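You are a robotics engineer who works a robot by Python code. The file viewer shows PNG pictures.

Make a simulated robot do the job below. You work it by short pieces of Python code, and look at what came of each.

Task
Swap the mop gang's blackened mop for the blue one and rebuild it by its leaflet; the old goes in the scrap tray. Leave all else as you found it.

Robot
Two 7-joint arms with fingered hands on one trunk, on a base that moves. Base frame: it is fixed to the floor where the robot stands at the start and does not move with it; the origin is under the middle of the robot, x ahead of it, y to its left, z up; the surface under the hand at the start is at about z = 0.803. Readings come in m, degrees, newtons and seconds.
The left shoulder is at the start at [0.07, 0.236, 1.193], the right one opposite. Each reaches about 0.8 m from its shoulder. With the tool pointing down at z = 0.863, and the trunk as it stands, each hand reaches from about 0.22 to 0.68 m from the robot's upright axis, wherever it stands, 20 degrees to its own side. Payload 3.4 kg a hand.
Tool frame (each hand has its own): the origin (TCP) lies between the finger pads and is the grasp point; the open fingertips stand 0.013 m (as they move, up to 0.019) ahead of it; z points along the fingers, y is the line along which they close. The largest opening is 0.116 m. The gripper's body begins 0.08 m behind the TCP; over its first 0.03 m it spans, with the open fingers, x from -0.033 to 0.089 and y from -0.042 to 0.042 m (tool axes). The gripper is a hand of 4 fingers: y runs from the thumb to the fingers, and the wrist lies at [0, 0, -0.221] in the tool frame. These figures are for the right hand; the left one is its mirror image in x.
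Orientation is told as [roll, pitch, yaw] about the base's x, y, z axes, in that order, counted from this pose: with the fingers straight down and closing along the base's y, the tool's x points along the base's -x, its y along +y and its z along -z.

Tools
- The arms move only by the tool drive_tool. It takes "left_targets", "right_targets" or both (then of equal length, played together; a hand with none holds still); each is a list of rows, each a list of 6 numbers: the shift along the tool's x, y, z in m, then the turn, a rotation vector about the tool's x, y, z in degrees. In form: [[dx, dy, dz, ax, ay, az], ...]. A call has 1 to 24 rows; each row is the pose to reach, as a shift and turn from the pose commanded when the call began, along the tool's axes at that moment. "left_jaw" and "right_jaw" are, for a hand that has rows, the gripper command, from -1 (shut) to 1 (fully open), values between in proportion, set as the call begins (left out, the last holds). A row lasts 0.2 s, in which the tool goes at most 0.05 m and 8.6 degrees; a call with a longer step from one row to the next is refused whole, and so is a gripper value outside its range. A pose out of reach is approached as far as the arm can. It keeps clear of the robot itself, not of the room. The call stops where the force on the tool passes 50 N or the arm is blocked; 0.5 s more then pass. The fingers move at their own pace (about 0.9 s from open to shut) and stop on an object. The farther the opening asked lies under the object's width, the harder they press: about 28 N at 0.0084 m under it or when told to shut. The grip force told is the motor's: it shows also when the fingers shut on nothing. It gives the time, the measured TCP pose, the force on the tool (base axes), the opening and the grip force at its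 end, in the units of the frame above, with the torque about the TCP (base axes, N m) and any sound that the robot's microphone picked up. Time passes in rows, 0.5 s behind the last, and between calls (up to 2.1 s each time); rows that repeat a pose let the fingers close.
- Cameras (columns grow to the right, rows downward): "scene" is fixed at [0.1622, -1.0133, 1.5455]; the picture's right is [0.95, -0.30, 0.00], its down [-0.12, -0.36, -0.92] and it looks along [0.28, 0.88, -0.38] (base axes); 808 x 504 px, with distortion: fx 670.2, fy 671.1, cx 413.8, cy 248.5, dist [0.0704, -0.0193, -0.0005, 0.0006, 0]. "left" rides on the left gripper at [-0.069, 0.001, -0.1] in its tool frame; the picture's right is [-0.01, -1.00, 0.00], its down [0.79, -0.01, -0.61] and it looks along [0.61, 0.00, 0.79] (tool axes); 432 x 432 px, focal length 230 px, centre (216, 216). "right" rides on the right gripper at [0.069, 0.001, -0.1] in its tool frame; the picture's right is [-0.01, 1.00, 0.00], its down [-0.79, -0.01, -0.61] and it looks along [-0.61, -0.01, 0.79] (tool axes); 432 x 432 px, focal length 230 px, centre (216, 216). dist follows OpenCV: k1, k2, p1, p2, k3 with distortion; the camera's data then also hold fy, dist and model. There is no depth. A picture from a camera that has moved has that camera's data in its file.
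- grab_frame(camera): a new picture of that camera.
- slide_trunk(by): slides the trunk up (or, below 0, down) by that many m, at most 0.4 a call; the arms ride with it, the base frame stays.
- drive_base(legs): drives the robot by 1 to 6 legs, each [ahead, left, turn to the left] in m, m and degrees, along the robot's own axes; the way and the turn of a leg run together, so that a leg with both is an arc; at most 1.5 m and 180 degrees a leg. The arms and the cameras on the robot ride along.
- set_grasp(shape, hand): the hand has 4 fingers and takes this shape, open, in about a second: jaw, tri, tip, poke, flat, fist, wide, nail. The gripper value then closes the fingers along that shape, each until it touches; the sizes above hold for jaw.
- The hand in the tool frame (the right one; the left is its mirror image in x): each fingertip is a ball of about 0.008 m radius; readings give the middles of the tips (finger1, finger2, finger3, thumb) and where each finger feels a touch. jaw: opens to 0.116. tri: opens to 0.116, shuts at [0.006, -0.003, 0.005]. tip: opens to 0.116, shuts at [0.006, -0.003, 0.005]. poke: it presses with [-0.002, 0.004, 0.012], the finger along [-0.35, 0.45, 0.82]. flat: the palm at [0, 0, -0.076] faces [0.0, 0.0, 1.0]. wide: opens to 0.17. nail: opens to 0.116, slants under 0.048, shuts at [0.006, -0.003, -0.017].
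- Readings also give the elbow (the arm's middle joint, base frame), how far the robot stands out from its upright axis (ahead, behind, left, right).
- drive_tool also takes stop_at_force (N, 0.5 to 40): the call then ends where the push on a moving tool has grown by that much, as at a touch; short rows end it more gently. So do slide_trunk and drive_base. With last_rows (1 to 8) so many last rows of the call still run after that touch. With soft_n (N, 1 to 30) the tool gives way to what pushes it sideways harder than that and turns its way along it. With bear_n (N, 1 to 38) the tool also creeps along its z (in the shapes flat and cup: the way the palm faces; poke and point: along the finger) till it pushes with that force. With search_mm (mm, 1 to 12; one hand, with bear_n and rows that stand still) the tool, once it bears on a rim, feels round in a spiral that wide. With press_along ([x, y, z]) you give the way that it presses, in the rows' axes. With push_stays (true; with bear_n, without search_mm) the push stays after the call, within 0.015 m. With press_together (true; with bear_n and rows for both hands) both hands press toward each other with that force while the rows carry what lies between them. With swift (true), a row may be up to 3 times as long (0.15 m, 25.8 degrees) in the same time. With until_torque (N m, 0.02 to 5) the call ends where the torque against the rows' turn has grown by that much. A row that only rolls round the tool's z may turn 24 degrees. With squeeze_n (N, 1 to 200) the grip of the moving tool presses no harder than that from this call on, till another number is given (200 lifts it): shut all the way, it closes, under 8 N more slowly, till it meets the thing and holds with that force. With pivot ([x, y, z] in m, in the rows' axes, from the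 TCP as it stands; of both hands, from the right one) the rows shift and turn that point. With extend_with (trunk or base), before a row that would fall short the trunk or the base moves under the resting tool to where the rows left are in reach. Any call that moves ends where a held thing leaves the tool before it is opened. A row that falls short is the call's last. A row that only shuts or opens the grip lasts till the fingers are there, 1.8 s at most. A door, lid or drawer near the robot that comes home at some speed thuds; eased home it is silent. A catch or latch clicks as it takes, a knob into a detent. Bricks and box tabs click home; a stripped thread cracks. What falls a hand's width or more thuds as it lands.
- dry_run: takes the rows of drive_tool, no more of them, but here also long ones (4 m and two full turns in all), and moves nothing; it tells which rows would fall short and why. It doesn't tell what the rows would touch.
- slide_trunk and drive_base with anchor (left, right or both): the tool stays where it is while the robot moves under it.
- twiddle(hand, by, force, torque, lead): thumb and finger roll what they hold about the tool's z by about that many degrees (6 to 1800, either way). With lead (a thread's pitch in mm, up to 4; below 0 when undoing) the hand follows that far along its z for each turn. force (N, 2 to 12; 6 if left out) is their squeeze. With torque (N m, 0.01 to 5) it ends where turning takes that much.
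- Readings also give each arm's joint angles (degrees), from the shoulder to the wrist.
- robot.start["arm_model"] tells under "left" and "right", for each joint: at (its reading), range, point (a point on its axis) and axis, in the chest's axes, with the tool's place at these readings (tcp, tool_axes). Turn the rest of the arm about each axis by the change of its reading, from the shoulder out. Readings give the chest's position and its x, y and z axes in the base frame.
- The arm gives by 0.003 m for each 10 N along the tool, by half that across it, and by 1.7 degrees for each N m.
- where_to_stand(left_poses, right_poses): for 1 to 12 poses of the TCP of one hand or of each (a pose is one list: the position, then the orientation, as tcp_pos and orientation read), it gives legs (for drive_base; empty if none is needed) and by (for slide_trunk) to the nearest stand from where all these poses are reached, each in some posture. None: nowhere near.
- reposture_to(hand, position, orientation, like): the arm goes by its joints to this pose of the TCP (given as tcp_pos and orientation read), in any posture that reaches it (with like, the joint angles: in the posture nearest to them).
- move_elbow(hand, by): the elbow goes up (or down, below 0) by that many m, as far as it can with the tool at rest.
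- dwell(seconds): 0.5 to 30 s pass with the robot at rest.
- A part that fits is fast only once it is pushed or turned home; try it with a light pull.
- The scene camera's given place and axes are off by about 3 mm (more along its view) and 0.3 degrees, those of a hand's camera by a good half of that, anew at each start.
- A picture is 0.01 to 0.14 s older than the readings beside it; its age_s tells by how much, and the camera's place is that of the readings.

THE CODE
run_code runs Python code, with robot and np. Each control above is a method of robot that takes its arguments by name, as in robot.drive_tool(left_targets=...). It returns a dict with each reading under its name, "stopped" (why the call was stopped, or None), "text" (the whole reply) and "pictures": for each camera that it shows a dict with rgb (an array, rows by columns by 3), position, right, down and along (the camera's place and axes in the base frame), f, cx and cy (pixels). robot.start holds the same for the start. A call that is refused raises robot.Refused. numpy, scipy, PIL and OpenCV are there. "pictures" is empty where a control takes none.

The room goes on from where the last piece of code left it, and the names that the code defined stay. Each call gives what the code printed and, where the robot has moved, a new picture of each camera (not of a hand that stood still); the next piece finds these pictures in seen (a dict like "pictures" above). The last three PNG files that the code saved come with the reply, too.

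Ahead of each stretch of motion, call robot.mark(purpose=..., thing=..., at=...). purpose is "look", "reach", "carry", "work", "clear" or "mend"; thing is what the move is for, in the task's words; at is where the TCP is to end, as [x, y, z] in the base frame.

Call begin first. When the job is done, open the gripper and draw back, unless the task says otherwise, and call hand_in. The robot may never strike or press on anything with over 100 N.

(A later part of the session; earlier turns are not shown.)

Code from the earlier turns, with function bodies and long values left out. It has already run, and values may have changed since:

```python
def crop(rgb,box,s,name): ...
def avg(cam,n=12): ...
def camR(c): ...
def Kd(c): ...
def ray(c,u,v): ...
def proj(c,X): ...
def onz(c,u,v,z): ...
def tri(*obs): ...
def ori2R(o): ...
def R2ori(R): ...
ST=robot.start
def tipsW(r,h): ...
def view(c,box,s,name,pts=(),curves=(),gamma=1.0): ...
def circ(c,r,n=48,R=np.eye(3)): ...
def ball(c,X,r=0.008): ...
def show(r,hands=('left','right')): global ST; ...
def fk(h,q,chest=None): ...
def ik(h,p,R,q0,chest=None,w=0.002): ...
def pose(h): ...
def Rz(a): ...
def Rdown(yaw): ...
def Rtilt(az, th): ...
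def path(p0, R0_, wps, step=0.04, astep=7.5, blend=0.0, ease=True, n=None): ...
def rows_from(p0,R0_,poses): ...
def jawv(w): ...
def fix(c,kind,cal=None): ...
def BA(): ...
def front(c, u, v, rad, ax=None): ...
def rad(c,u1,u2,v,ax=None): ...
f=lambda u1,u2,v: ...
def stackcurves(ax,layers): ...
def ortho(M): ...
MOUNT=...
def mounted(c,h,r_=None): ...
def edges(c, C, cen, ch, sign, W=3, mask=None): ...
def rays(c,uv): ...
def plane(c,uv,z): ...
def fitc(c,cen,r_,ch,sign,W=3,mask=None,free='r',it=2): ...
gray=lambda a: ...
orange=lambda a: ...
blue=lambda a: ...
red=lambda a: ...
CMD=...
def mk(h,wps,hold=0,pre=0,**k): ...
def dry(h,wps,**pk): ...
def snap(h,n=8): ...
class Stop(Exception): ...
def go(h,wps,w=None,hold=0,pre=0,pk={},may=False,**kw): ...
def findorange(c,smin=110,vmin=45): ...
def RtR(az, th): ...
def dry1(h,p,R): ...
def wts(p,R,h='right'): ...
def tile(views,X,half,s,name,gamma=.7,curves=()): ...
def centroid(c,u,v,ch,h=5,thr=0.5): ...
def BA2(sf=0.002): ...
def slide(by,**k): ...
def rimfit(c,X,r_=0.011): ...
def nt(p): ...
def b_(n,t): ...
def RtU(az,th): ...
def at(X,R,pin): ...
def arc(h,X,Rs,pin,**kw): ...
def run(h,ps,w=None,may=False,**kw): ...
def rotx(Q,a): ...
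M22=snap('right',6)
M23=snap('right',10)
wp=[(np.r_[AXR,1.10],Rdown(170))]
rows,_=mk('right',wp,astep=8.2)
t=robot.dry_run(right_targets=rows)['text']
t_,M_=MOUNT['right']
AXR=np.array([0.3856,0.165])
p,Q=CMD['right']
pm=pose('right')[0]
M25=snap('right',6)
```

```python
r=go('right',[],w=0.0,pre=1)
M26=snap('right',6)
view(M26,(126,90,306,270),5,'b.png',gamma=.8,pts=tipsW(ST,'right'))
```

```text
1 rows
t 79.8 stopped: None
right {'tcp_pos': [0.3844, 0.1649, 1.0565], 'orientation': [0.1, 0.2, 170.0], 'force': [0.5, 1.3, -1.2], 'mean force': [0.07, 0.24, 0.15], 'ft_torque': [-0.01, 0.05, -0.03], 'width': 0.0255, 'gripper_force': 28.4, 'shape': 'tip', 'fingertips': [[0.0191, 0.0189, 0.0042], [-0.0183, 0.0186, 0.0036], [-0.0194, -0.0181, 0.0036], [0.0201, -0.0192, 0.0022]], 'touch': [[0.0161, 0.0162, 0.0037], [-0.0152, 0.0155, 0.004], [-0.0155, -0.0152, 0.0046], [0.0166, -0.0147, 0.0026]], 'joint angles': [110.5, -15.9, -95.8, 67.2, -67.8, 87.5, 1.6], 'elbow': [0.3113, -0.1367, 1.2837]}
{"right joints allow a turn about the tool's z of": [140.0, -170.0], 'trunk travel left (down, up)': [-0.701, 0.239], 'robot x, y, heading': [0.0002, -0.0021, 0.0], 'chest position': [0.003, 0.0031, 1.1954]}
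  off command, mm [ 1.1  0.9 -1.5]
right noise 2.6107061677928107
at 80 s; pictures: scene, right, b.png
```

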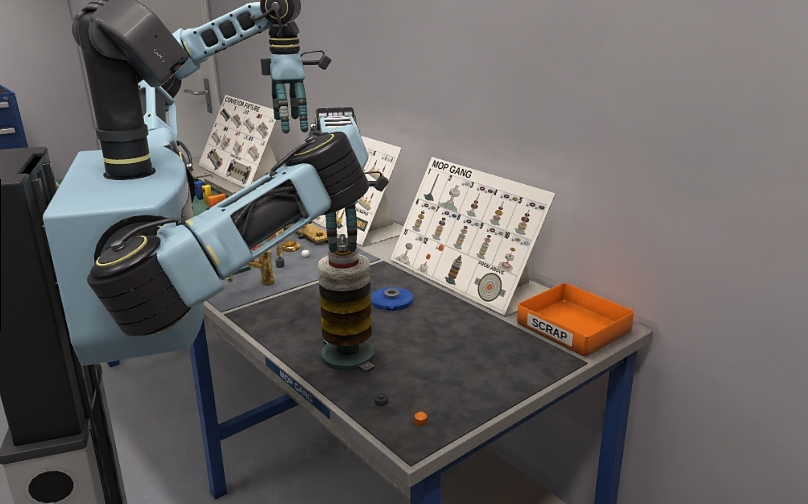

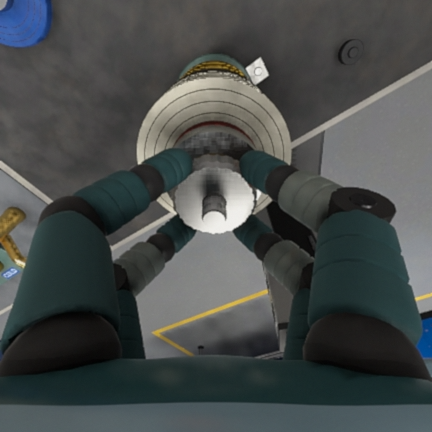

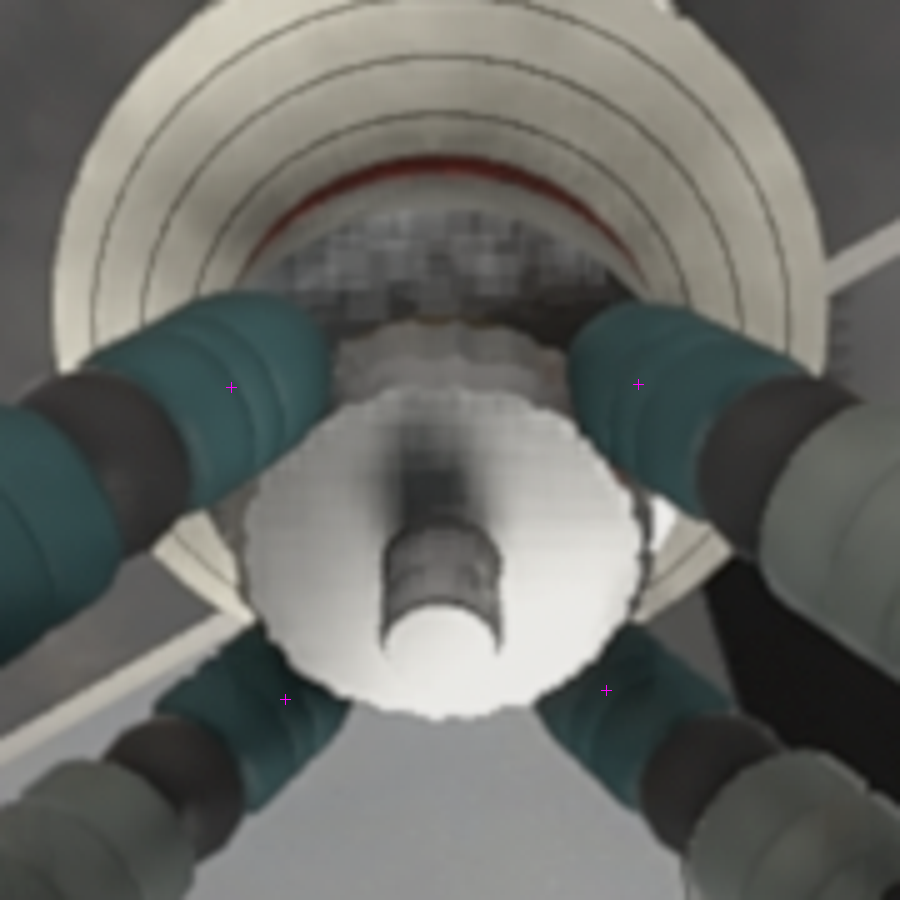

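```python
def roll(h,angs,pitch=0.0,dz=0.0,**kw):
    # angs: cumulative degrees, positive = anticlockwise seen from above
    p,Q=CMD[h]; ps=[(p+[0,0,pitch*a/360+dz*a/angs[-1]],Q@Rz(-a)) for a in angs]
    rows=[[0,0,float(-(pitch*a/360+dz*a/angs[-1])),0,0,float(-a)] for a in angs]
    a={h+'_targets':rows}; w=kw.pop('w',None); may=kw.pop('may',False)
    if w is not None:a[h+'_jaw']=jawv(w)
    r=robot.drive_tool(**a,**kw); show(r,(h,))
    CMD[h]=(p+Q@np.array(rows[-1][:3]),ps[-1][1]) if r['stopped'] is None and 'bear_n' not in kw else pose(h)
    if r['stopped'] and not may: raise Stop(r['stopped'])
    return r
robot.mark(purpose='work',thing='nut',at=[0.385,0.165,1.058])
r=roll('right',[4,10,18,30,48,70,92,114,136,154,162],pitch=0.002,until_torque=1.2,may=True)
M27=snap('right',6)
view(M27,(126,90,306,270),5,'b.png',gamma=.8)
view(avg('scene',4),(310,205,380,270),14,'a.png',gamma=.7)
```

```text
t 82.6 stopped: None
right {'tcp_pos': [0.3885, 0.1652, 1.058], 'orientation': [0.1, -0.2, -28.2], 'force': [5.2, -0.1, -0.4], 'ft_torque': [0.01, -0.01, -0.05], 'width': 0.0254, 'gripper_force': 28.3, 'shape': 'tip', 'fingertips': [[0.0191, 0.0189, 0.0042], [-0.0196, 0.0168, 0.0038], [-0.0194, -0.0181, 0.0036], [0.0209, -0.0178, 0.0026]], 'touch': [[0.0155, 0.0156, 0.0037], [-0.0152, 0.0145, 0.0045], [-0.0153, -0.0153, 0.0037], [0.0173, -0.015, 0.0033]], 'joint angles': [102.0, -15.4, -86.4, 67.5, -79.9, 94.5, -158.2], 'elbow': [0.3178, -0.1376, 1.2471]}
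{"right joints allow a turn about the tool's z of": [310.0, -10.0], 'trunk travel left (down, up)': [-0.701, 0.239], 'robot x, y, heading': [0.0003, -0.002, 0.0], 'chest position': [0.0041, 0.0031, 1.1937]}
right noise 5.134881653866542
scene noise 0.6024309564301682
at 83 s; pictures: scene, right, b.png, a.png
```

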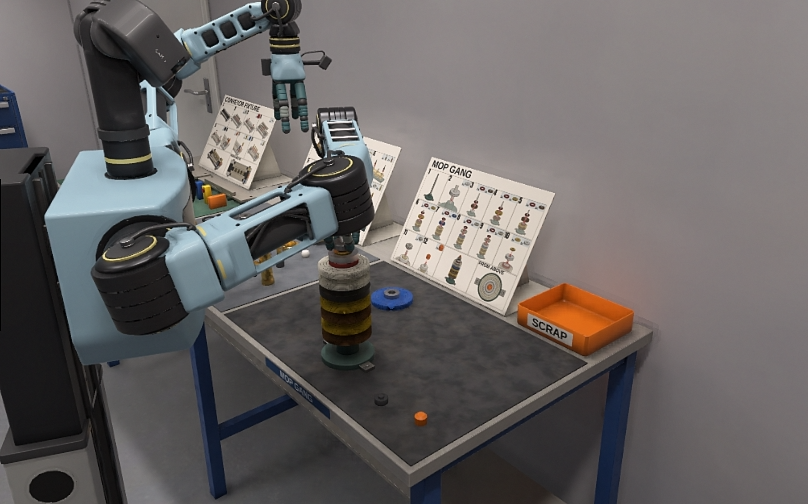

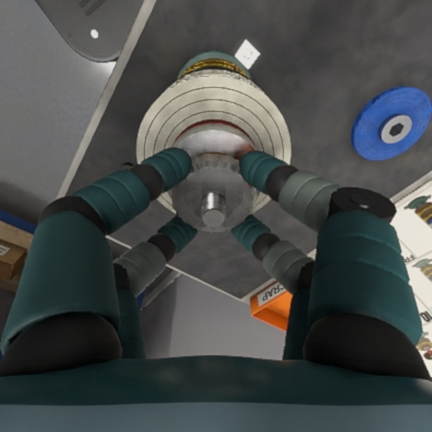

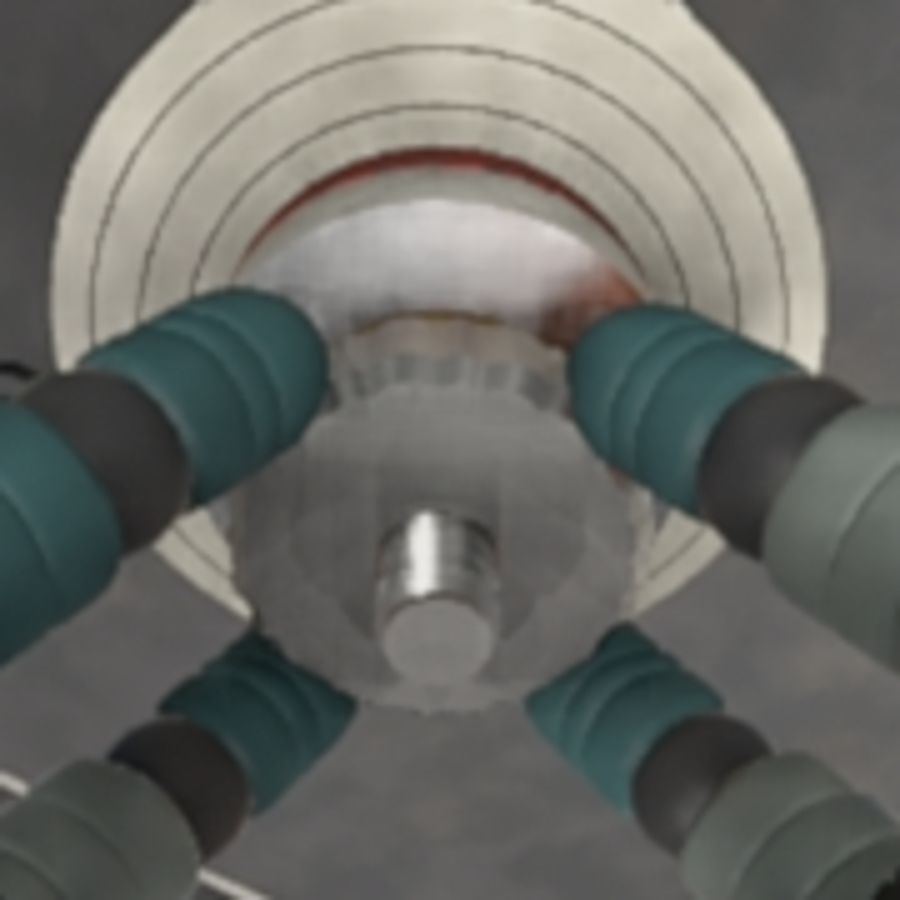

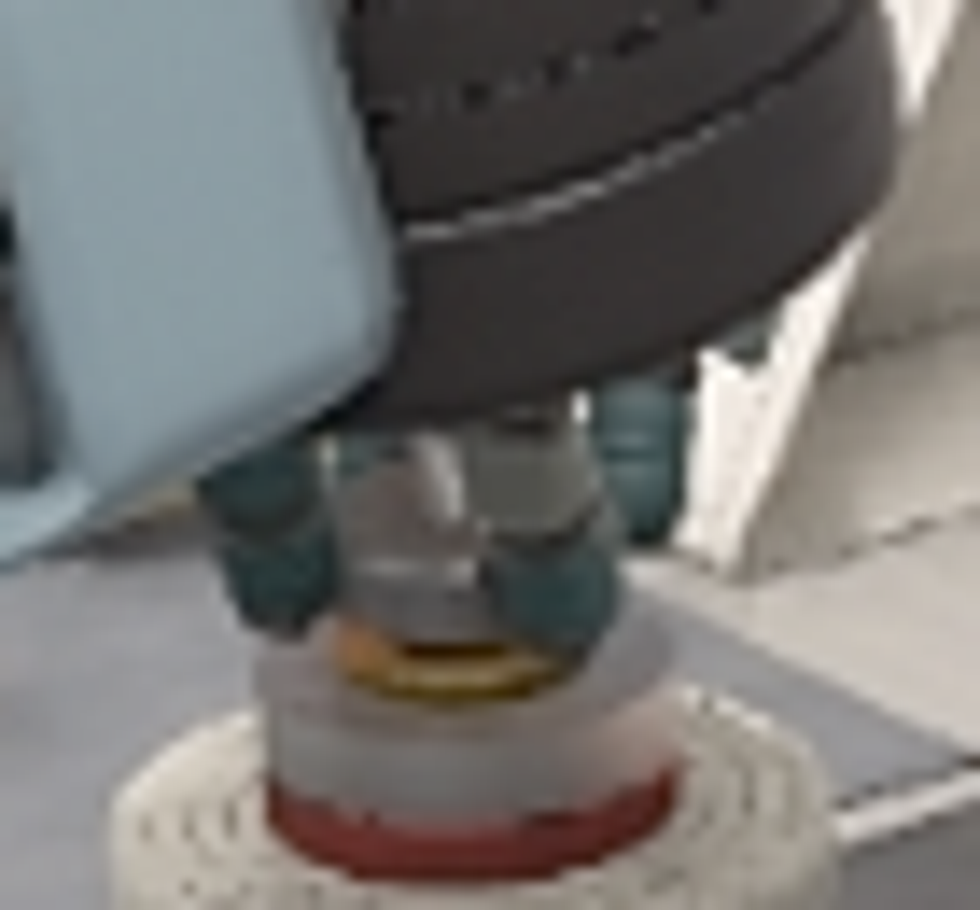

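```python
for c in (M25,M26,M27):
    p,Q=c['tcp']; cen,rr,n,e=fitc(c,[*p[:2],1.0105],.0506,gray,-1,W=5,free='z'); print(cen,Q.T@(cen-p),n,e)
    c2=onz(c,126+440/5,90+645/5,1.071); print('  tip',fitc(c,c2,.0055,gray,0,W=2,free='r'),Q.T@(c2-p))
    print('  nut',[ (lambda f:(Q.T@(f[0]-p),f[1:]))(fitc(c,[*p[:2],z],.0215,gray,0,W=4,mask=lambda a:a[1]>205)) for z in (1.053,1.056)])
view(M27,(365,95,432,165),14,'a.png',gamma=.9)
```

```text
[0.3867 0.1642 1.0102] [ 0.0005 -0.0002  0.0465] 93 0.15
  tip (array([0.3879, 0.1638, 1.071 ]), 0.0053, 70, 0.1) [ 0.0024  0.0001 -0.0143]
  nut [(array([-0.0005, -0.0001,  0.0037]), (0.02061, 57, 0.25)), (array([0.0013, 0.    , 0.0007]), (0.01985, 56, 0.22))]
[0.3852 0.1649 1.011 ] [ 0.0006 -0.0002  0.0455] 85 0.13
  tip (array([0.3861, 0.1645, 1.071 ]), 0.00509, 73, 0.05) [ 0.0026  0.0001 -0.0145]
  nut [(array([-0.0007, -0.0003,  0.0035]), (0.02122, 58, 0.16)), (array([ 0.0013, -0.0002,  0.0005]), (0.02058, 58, 0.17))]
[0.3872 0.1653 1.0117] [ 0.0014 -0.0006  0.0463] 85 0.1
  tip (array([0.387 , 0.1658, 1.071 ]), 0.00501, 112, 0.07) [ 0.0014  0.     -0.013 ]
  nut [(array([-0.001 , -0.0006,  0.005 ]), (0.02151, 56, 0.21)), (array([ 0.0011, -0.0005,  0.002 ]), (0.02091, 56, 0.22))]
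at 83 s; pictures: a.png
```

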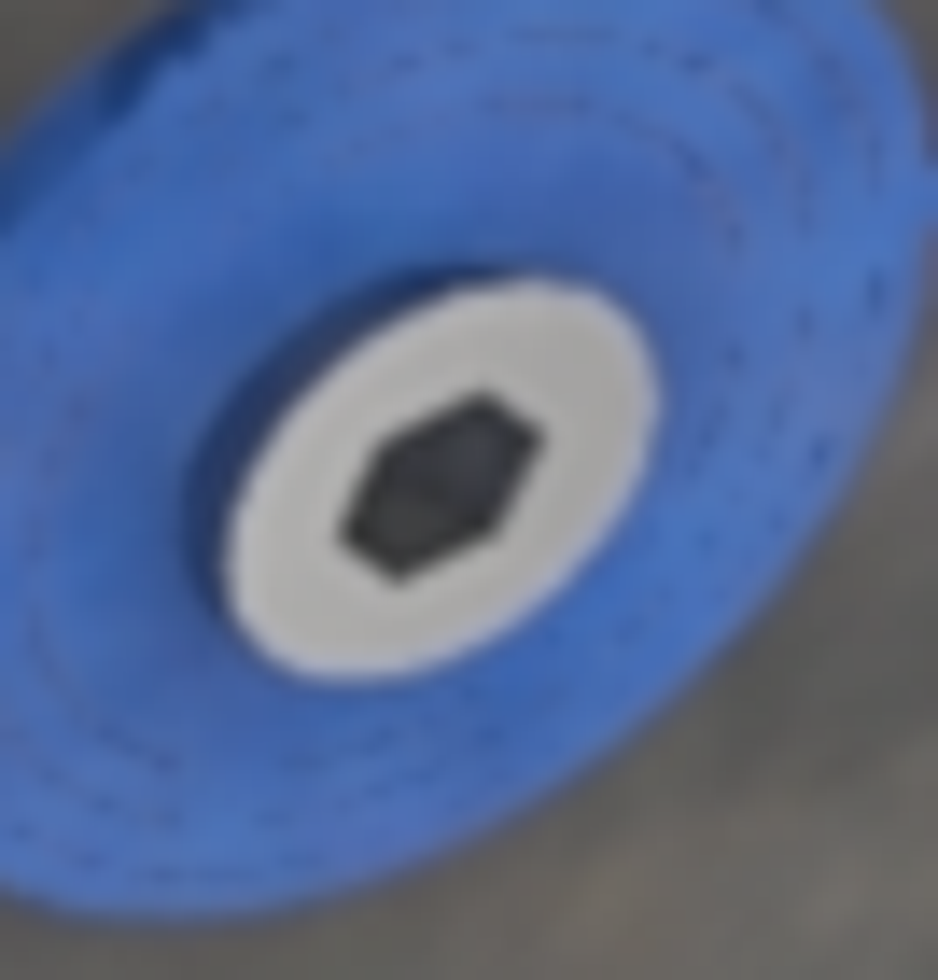

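```python
def prof(total,mx=23.5):
    n=int(np.ceil(abs(total)/mx+1.0)); v=np.ones(n);v[0]=.5;v[-1]=.5; return list(np.cumsum(v)/v.sum()*total)
def roll(h,angs,pitch=0.0,dz=0.0,pre=0,hold=0,shift=(0,0,0),**kw):
    p,Q=CMD[h]; sh=Q.T@np.array(shift,float); rows=[[0.]*6]*pre
    for i,a in enumerate(angs):
        d=sh*a/angs[-1]+Q.T@np.array([0,0,pitch*a/360+(dz if i==len(angs)-1 else dz/2 if i==len(angs)-2 else 0)])
        rows.append([*map(float,d),0,0,float(-a)])
    rows+=[rows[-1]]*hold
    a={h+'_targets':rows}; w=kw.pop('w',None); may=kw.pop('may',False)
    if w is not None:a[h+'_jaw']=jawv(w)
    r=robot.drive_tool(**a,**kw); show(r,(h,))
    CMD[h]=(p+Q@np.array(rows[-1][:3]),Q@Rz(-angs[-1])) if r['stopped'] is None and 'bear_n' not in kw else pose(h)
    if r['stopped'] and not may: raise Stop(r['stopped'])
    return r
r=roll('right',prof(-295),pre=1,w=0.040,shift=(0.001,0,0))
r=roll('right',prof(295),pre=1,w=0.0,pitch=0.002,dz=0.0015,hold=1,until_torque=1.2)
M28=snap('right',6)
view(M28,(126,90,306,270),5,'b.png',gamma=.8)
view(avg('scene',4),(310,205,380,270),14,'a.png',gamma=.7)
```

```text
t 88.3 stopped: None
right {'tcp_pos': [0.3856, 0.1655, 1.06], 'orientation': [-0.3, 0.2, 36.9], 'force': [0.3, -0.6, 0.2], 'ft_torque': [0.0, 0.02, 0.0], 'width': 0.0408, 'gripper_force': 0.1, 'shape': 'tip', 'fingertips': [[0.0196, 0.0286, 0.004], [-0.0196, 0.0275, 0.0053], [-0.019, -0.0277, 0.0043], [0.0186, -0.0286, 0.0047]], 'joint angles': [119.3, -17.7, -105.1, 66.2, -54.5, 81.4, 130.3], 'elbow': [0.291, -0.1268, 1.3137]}
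{"right joints allow a turn about the tool's z of": [40.0, -300.0], 'trunk travel left (down, up)': [-0.702, 0.238], 'robot x, y, heading': [0.0002, -0.0021, 0.0], 'chest position': [0.0029, 0.0035, 1.1934]}
t 92.6 stopped: None
right {'tcp_pos': [0.3879, 0.1641, 1.0604], 'orientation': [0.0, 0.0, -28.3], 'force': [0.9, -2.7, -6.4], 'ft_torque': [-0.01, -0.01, -0.04], 'width': 0.0247, 'gripper_force': 28.3, 'shape': 'tip', 'fingertips': [[0.0191, 0.02, 0.004], [-0.0193, 0.0178, 0.0042], [-0.0189, -0.0184, 0.0045], [0.0207, -0.0183, 0.0034]], 'touch': [[0.0145, 0.0156, 0.0042], [-0.0153, 0.0141, 0.0039], [-0.0155, -0.0148, 0.0043], [0.017, -0.0152, 0.0027]], 'joint angles': [101.3, -15.8, -85.1, 66.7, -80.9, 95.8, -158.3], 'elbow': [0.3188, -0.1319, 1.2456]}
{"right joints allow a turn about the tool's z of": [330.0, -10.0], 'trunk travel left (down, up)': [-0.702, 0.238], 'robot x, y, heading': [0.0002, -0.0021, 0.0], 'chest position': [0.0033, 0.0029, 1.1943]}
right noise 4.99786208475121
scene noise 0.6026587000024145
at 93 s; pictures: scene, b.png, a.png
```

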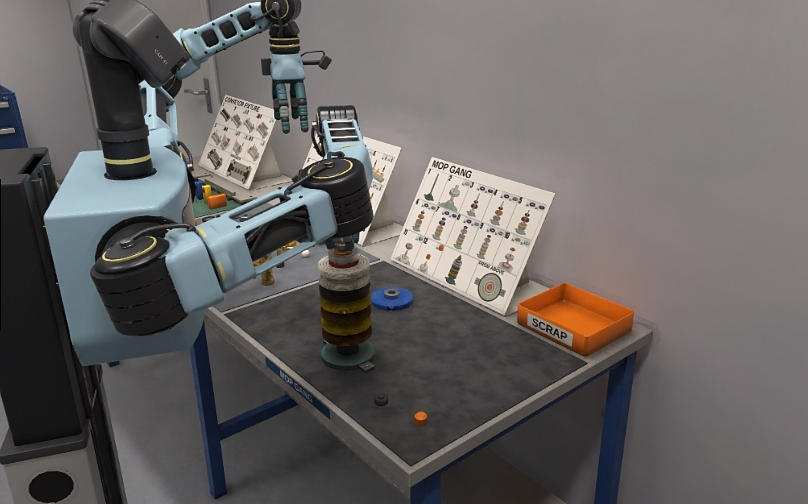

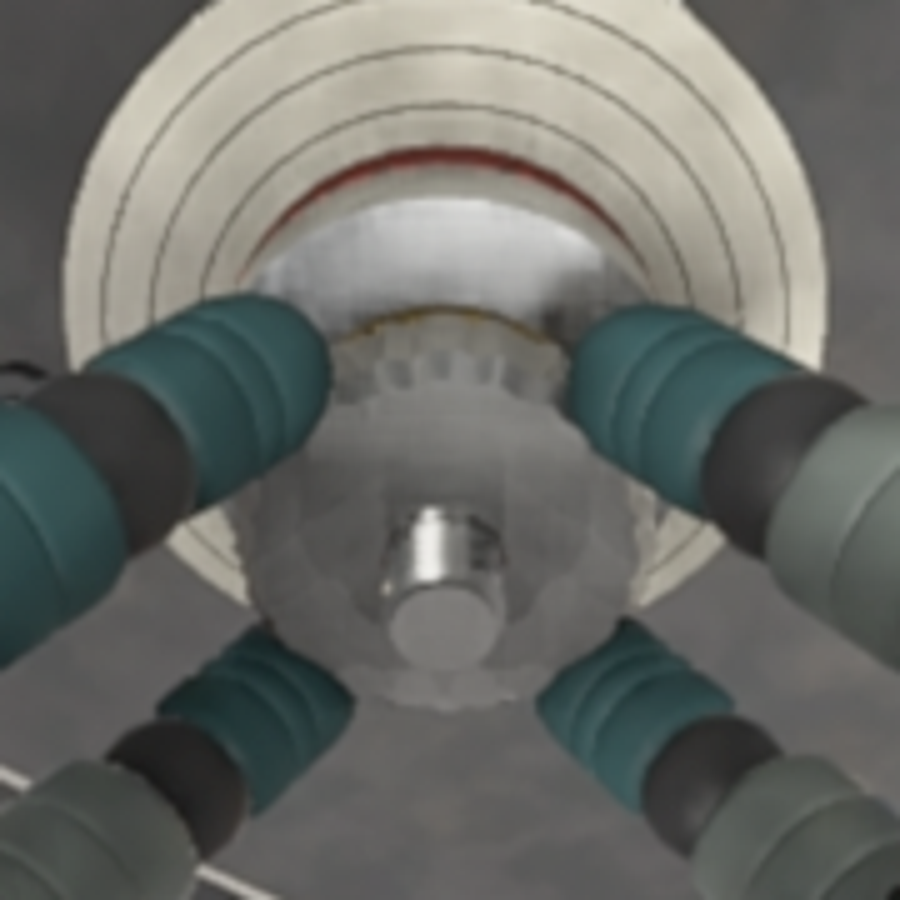

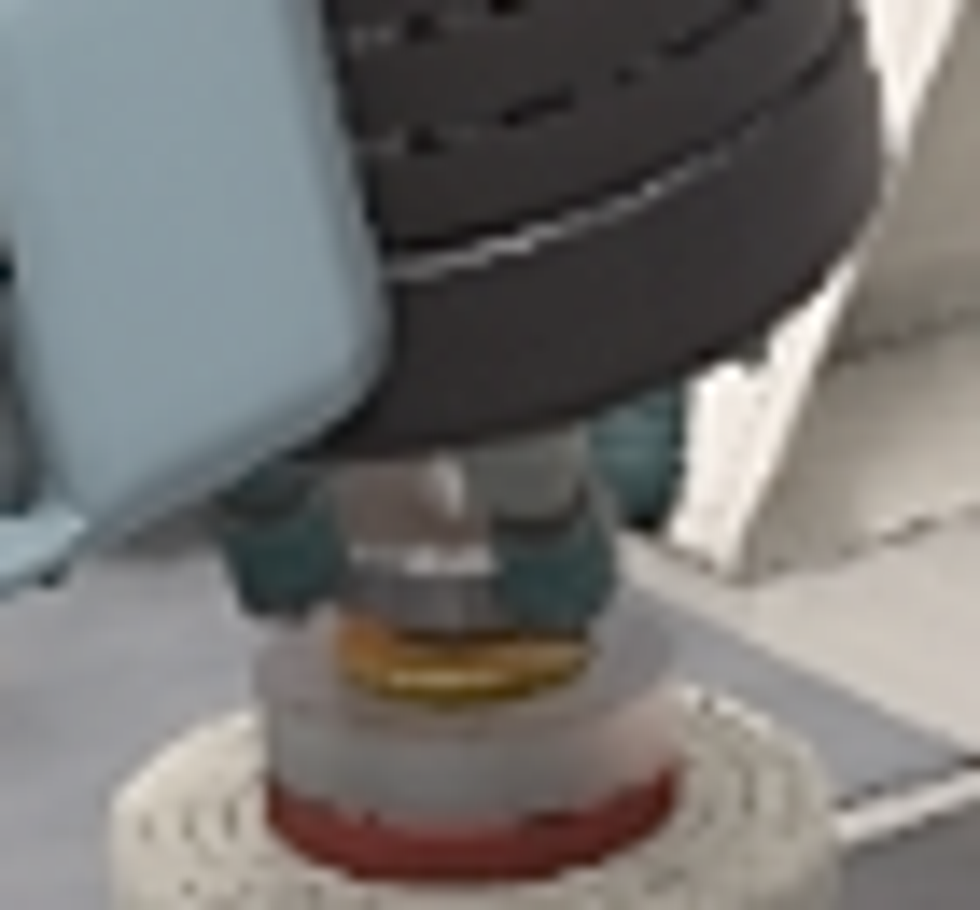

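```python
TURNED=457
def stroke():
    global TURNED
    roll('right',prof(-300),pre=1,w=0.040,shift=(0,0,-0.0015))
    r=roll('right',prof(300),pre=1,w=0.0,pitch=0.0025,dz=0.0015,hold=1,until_torque=1.2); TURNED+=300
    return r['right_force'][2]
for i in range(2):
    fz=stroke(); print('turned',TURNED,'pull',fz)
    if fz>-3: break
M29=snap('right',6)
view(M29,(126,90,306,270),5,'b.png',gamma=.8)
view(avg('scene',4),(310,205,380,270),14,'a.png',gamma=.7)
```

```text
t 97.7 stopped: None
right {'tcp_pos': [0.3867, 0.1652, 1.06], 'orientation': [0.0, -0.1, 31.7], 'force': [-0.1, 0.1, 0.2], 'ft_torque': [0.03, 0.02, 0.0], 'width': 0.0418, 'gripper_force': 0.0, 'shape': 'tip', 'fingertips': [[0.0189, 0.029, 0.0048], [-0.0194, 0.0287, 0.0037], [-0.0185, -0.0285, 0.0039], [0.0179, -0.0283, 0.0037]], 'joint angles': [117.3, -17.2, -102.9, 66.2, -57.6, 82.8, 136.5], 'elbow': [0.2963, -0.1287, 1.3072]}
{"right joints allow a turn about the tool's z of": [30.0, -310.0], 'trunk travel left (down, up)': [-0.701, 0.239], 'robot x, y, heading': [0.0002, -0.0021, 0.0], 'chest position': [0.0019, 0.0026, 1.1948]}
t 101.9 stopped: None
right {'tcp_pos': [0.3873, 0.1645, 1.0605], 'orientation': [0.1, 0.0, -27.9], 'force': [1.0, -2.2, -6.4], 'ft_torque': [0.05, 0.02, -0.04], 'width': 0.0275, 'gripper_force': 27.7, 'shape': 'tip', 'fingertips': [[0.0184, 0.0197, 0.0041], [-0.019, 0.0167, 0.0035], [-0.0196, -0.017, 0.0022], [0.02, -0.0195, 0.002]], 'touch': [[0.0152, 0.015, 0.0041], [-0.0153, 0.0137, 0.0043], [-0.0149, -0.0144, 0.0039], [0.0173, -0.016, 0.003]], 'joint angles': [100.8, -15.9, -84.5, 66.5, -81.7, 96.2, -158.6], 'elbow': [0.3182, -0.1345, 1.2461]}
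{"right joints allow a turn about the tool's z of": [330.0, -10.0], 'trunk travel left (down, up)': [-0.701, 0.239], 'robot x, y, heading': [0.0003, -0.0021, 0.0], 'chest position': [0.0036, 0.0013, 1.1954]}
turned 757 pull -6.4
t 106.6 stopped: None
right {'tcp_pos': [0.3864, 0.1651, 1.061], 'orientation': [-0.2, 0.0, 31.8], 'force': [0.3, -0.5, 0.4], 'ft_torque': [0.03, -0.01, 0.01], 'width': 0.0398, 'gripper_force': 0.1, 'shape': 'tip', 'fingertips': [[0.0193, 0.0278, 0.0044], [-0.0193, 0.0285, 0.0049], [-0.0188, -0.0288, 0.0053], [0.0187, -0.028, 0.0055]], 'joint angles': [114.7, -16.8, -99.8, 66.0, -61.6, 85.1, 137.6], 'elbow': [0.3012, -0.1316, 1.2973]}
{"right joints allow a turn about the tool's z of": [30.0, -310.0], 'trunk travel left (down, up)': [-0.702, 0.238], 'robot x, y, heading': [0.0002, -0.0021, 0.0], 'chest position': [0.0027, 0.0019, 1.1947]}
t 110.9 stopped: None
right {'tcp_pos': [0.3861, 0.1645, 1.0637], 'orientation': [0.1, -0.2, -28.1], 'force': [-0.5, -2.5, -5.0], 'ft_torque': [0.03, -0.01, -0.03], 'width': 0.0257, 'gripper_force': 28.0, 'shape': 'tip', 'fingertips': [[0.0189, 0.0201, 0.0035], [-0.0193, 0.0178, 0.0035], [-0.0189, -0.0178, 0.0038], [0.0198, -0.0186, 0.0028]], 'touch': [[0.0152, 0.0165, 0.0038], [-0.0152, 0.0135, 0.0037], [-0.0151, -0.0141, 0.0038], [0.0168, -0.015, 0.0028]], 'joint angles': [100.3, -15.9, -83.7, 66.7, -82.6, 96.9, -158.3], 'elbow': [0.3205, -0.1346, 1.2428]}
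{"right joints allow a turn about the tool's z of": [330.0, -10.0], 'trunk travel left (down, up)': [-0.702, 0.238], 'robot x, y, heading': [0.0002, -0.0021, 0.0], 'chest position': [0.0036, 0.0023, 1.1943]}
turned 1057 pull -5.0
right noise 3.729841325488965
scene noise 0.603000711802363
at 111 s; pictures: scene, b.png, a.png
```

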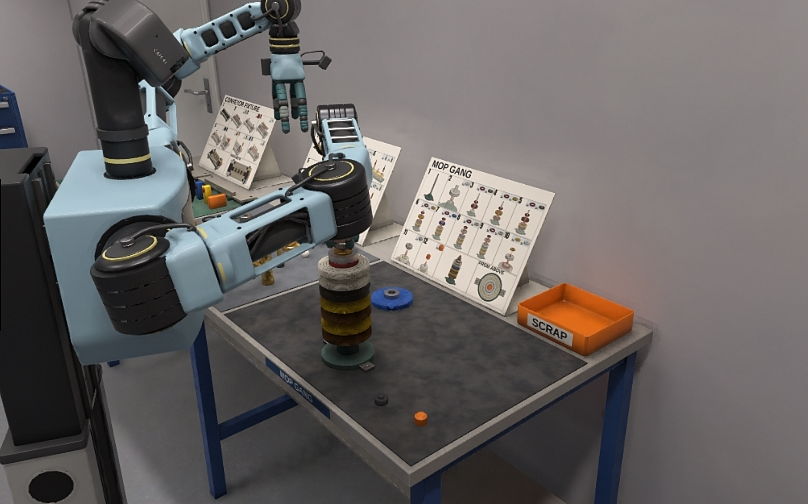

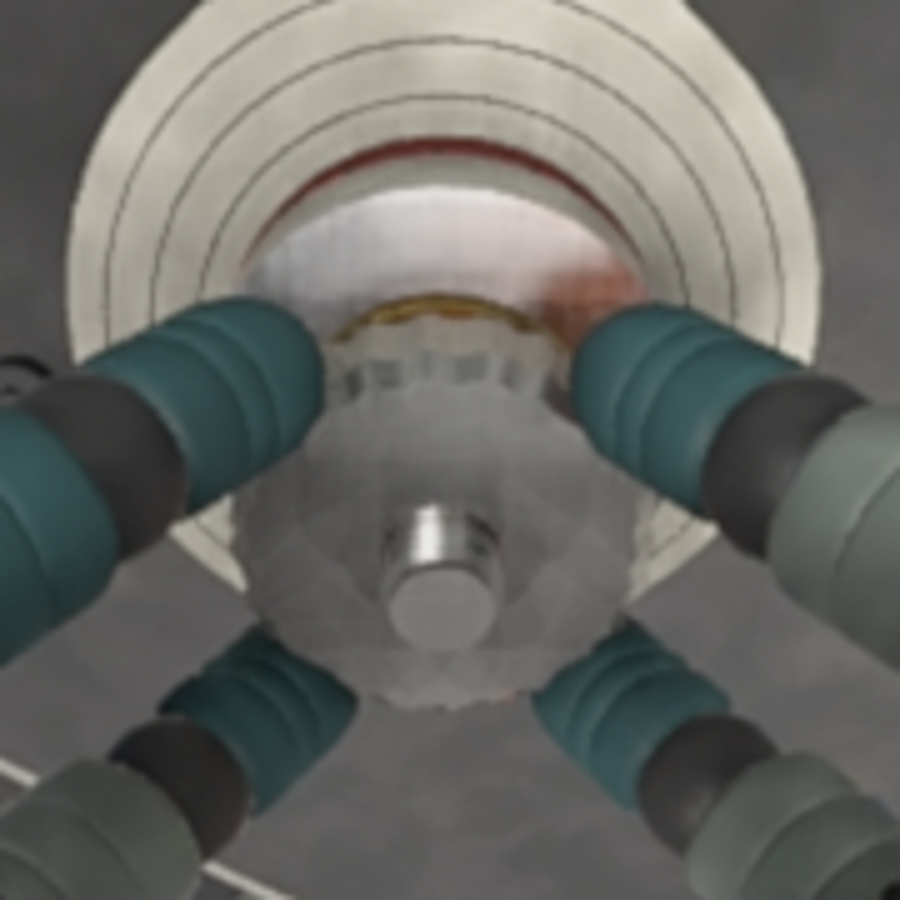

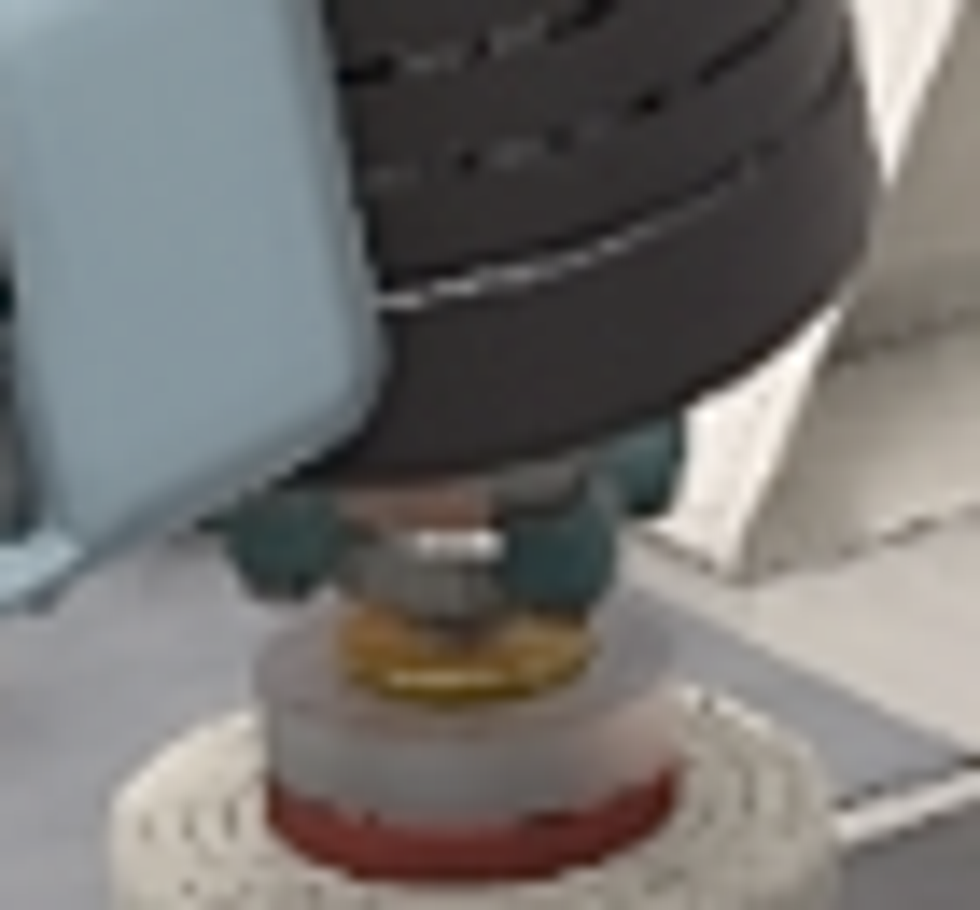

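```python
import io,contextlib
def quiet(f,*a,**k):
    b=io.StringIO()
    try:
        with contextlib.redirect_stdout(b): return f(*a,**k)
    except Exception: print(b.getvalue()); raise
def brief(r,h='right'): print(r['clock'],r[h+'_tcp_pos'],'F',r[h+'_force'],'Tz',r[h+'_ft_torque'][2],'w',r[h+'_width'],r[h+'_gripper_force'],r.get('heard'),r['stopped'])
def stroke(pitch=0.00175):
    global TURNED
    quiet(roll,'right',prof(-315),pre=1,w=0.040,shift=(0,0,-0.0015))
    r=quiet(roll,'right',prof(315),pre=1,w=0.0,pitch=pitch,dz=0.0015,hold=1,until_torque=1.2); TURNED+=315
    brief(r); return r['right_force'][2]
for i in range(4):
    fz=stroke(); print('turned',TURNED,'pull',fz)
    if fz>-2.5: break
M30=snap('right',6)
view(M30,(126,90,306,270),5,'b.png',gamma=.8)
view(avg('scene',4),(310,205,380,270),14,'a.png',gamma=.7)
```

```text
120.2 [0.3873, 0.1631, 1.0653] F [-1.0, -2.4, -2.7] Tz -0.01 w 0.026 28.0 None None
turned 1372 pull -2.7
129.2 [0.3866, 0.1645, 1.0684] F [-3.1, -2.0, -1.8] Tz -0.01 w 0.0255 28.0 None None
turned 1687 pull -1.8
right noise 4.975841880512068
scene noise 0.6028571133832545
at 129 s; pictures: scene, right, b.png, a.png
```

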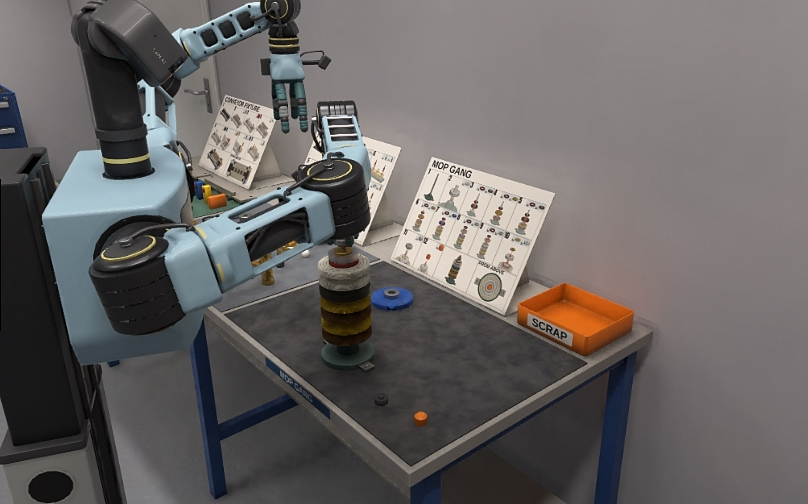

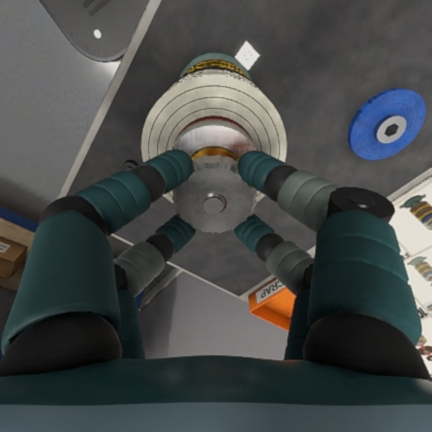

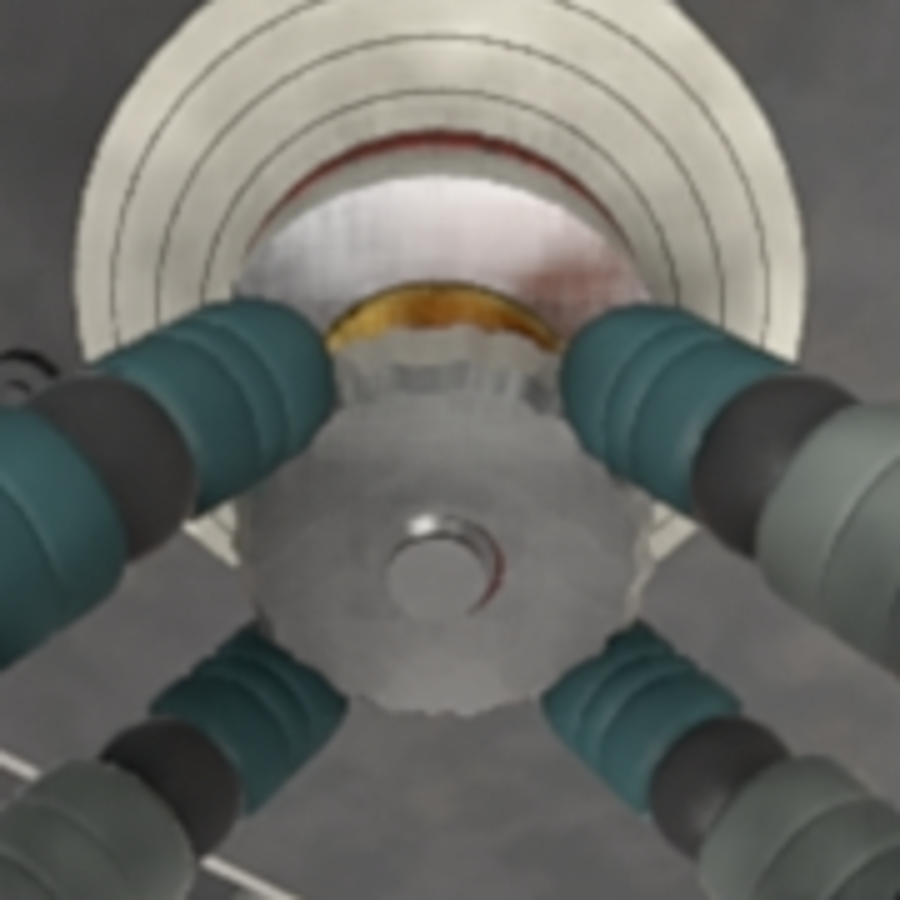

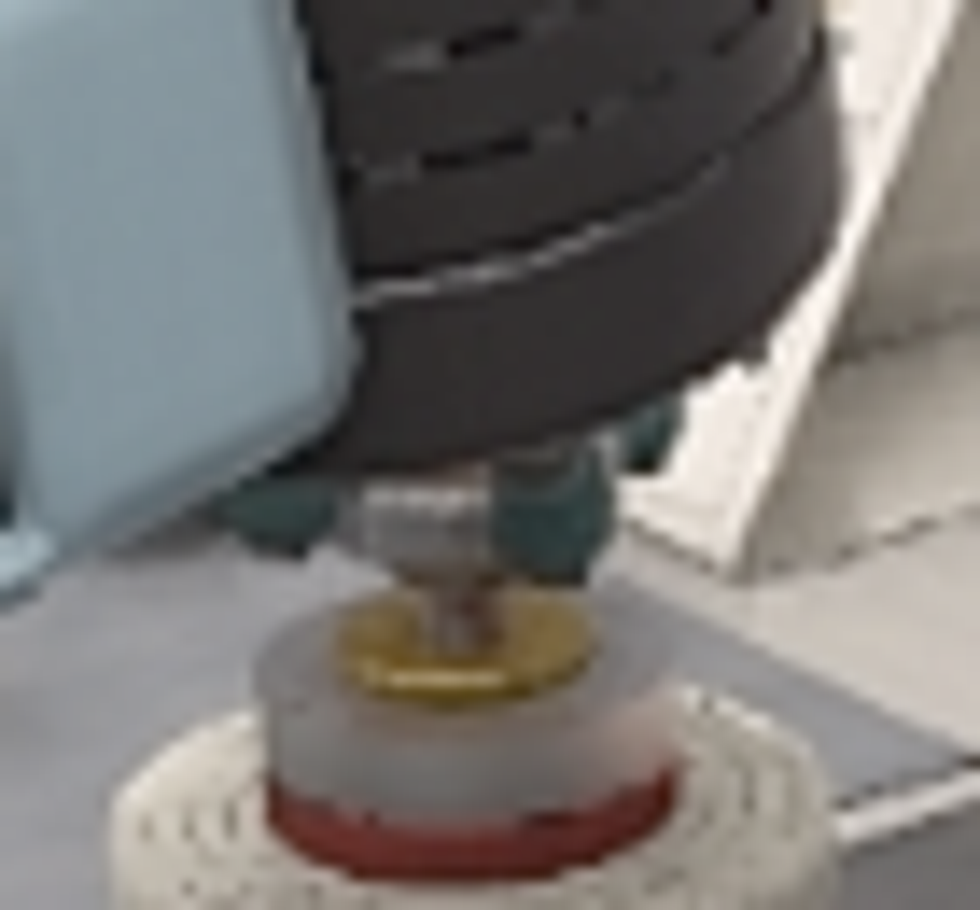

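```python
NUTG=dict(tcp=pose('right'),cmd=CMD['right'])
p,Q=CMD['right']
r=go('right',[(p+[-0.0007,-0.0005,0.024],Q)],pk=dict(n=5,ease=False),stop_at_force=7,may=True)
M31=snap('right',6)
view(M31,(126,90,306,270),5,'b.png',gamma=.8)
view(avg('scene',4),(310,205,380,270),14,'a.png',gamma=.7)
```

```text
5 rows
t 130.8 stopped: None
right {'tcp_pos': [0.3837, 0.1646, 1.0919], 'orientation': [-0.1, -0.2, -28.1], 'force': [0.3, -0.4, -1.3], 'ft_torque': [-0.02, 0.0, -0.02], 'width': 0.0256, 'gripper_force': 27.7, 'shape': 'tip', 'fingertips': [[0.0188, 0.0185, 0.0036], [-0.019, 0.018, 0.0033], [-0.0189, -0.0189, 0.0035], [0.0191, -0.0176, 0.0033]], 'touch': [[0.0155, 0.015, 0.0034], [-0.0147, 0.0152, 0.0034], [-0.0162, -0.016, 0.0034], [0.0161, -0.0149, 0.0041]], 'joint angles': [102.7, -16.7, -80.5, 64.3, -81.6, 100.3, -159.1], 'elbow': [0.318, -0.1331, 1.2555]}
{"right joints allow a turn about the tool's z of": [340.0, -10.0], 'trunk travel left (down, up)': [-0.702, 0.238], 'robot x, y, heading': [0.0002, -0.0021, 0.0], 'chest position': [0.0025, 0.0023, 1.1945]}
  off command, mm [ 0.1  1.1 -1.4]
right noise 3.514598303339692
scene noise 0.6024538207549035
at 131 s; pictures: scene, right, b.png, a.png
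```

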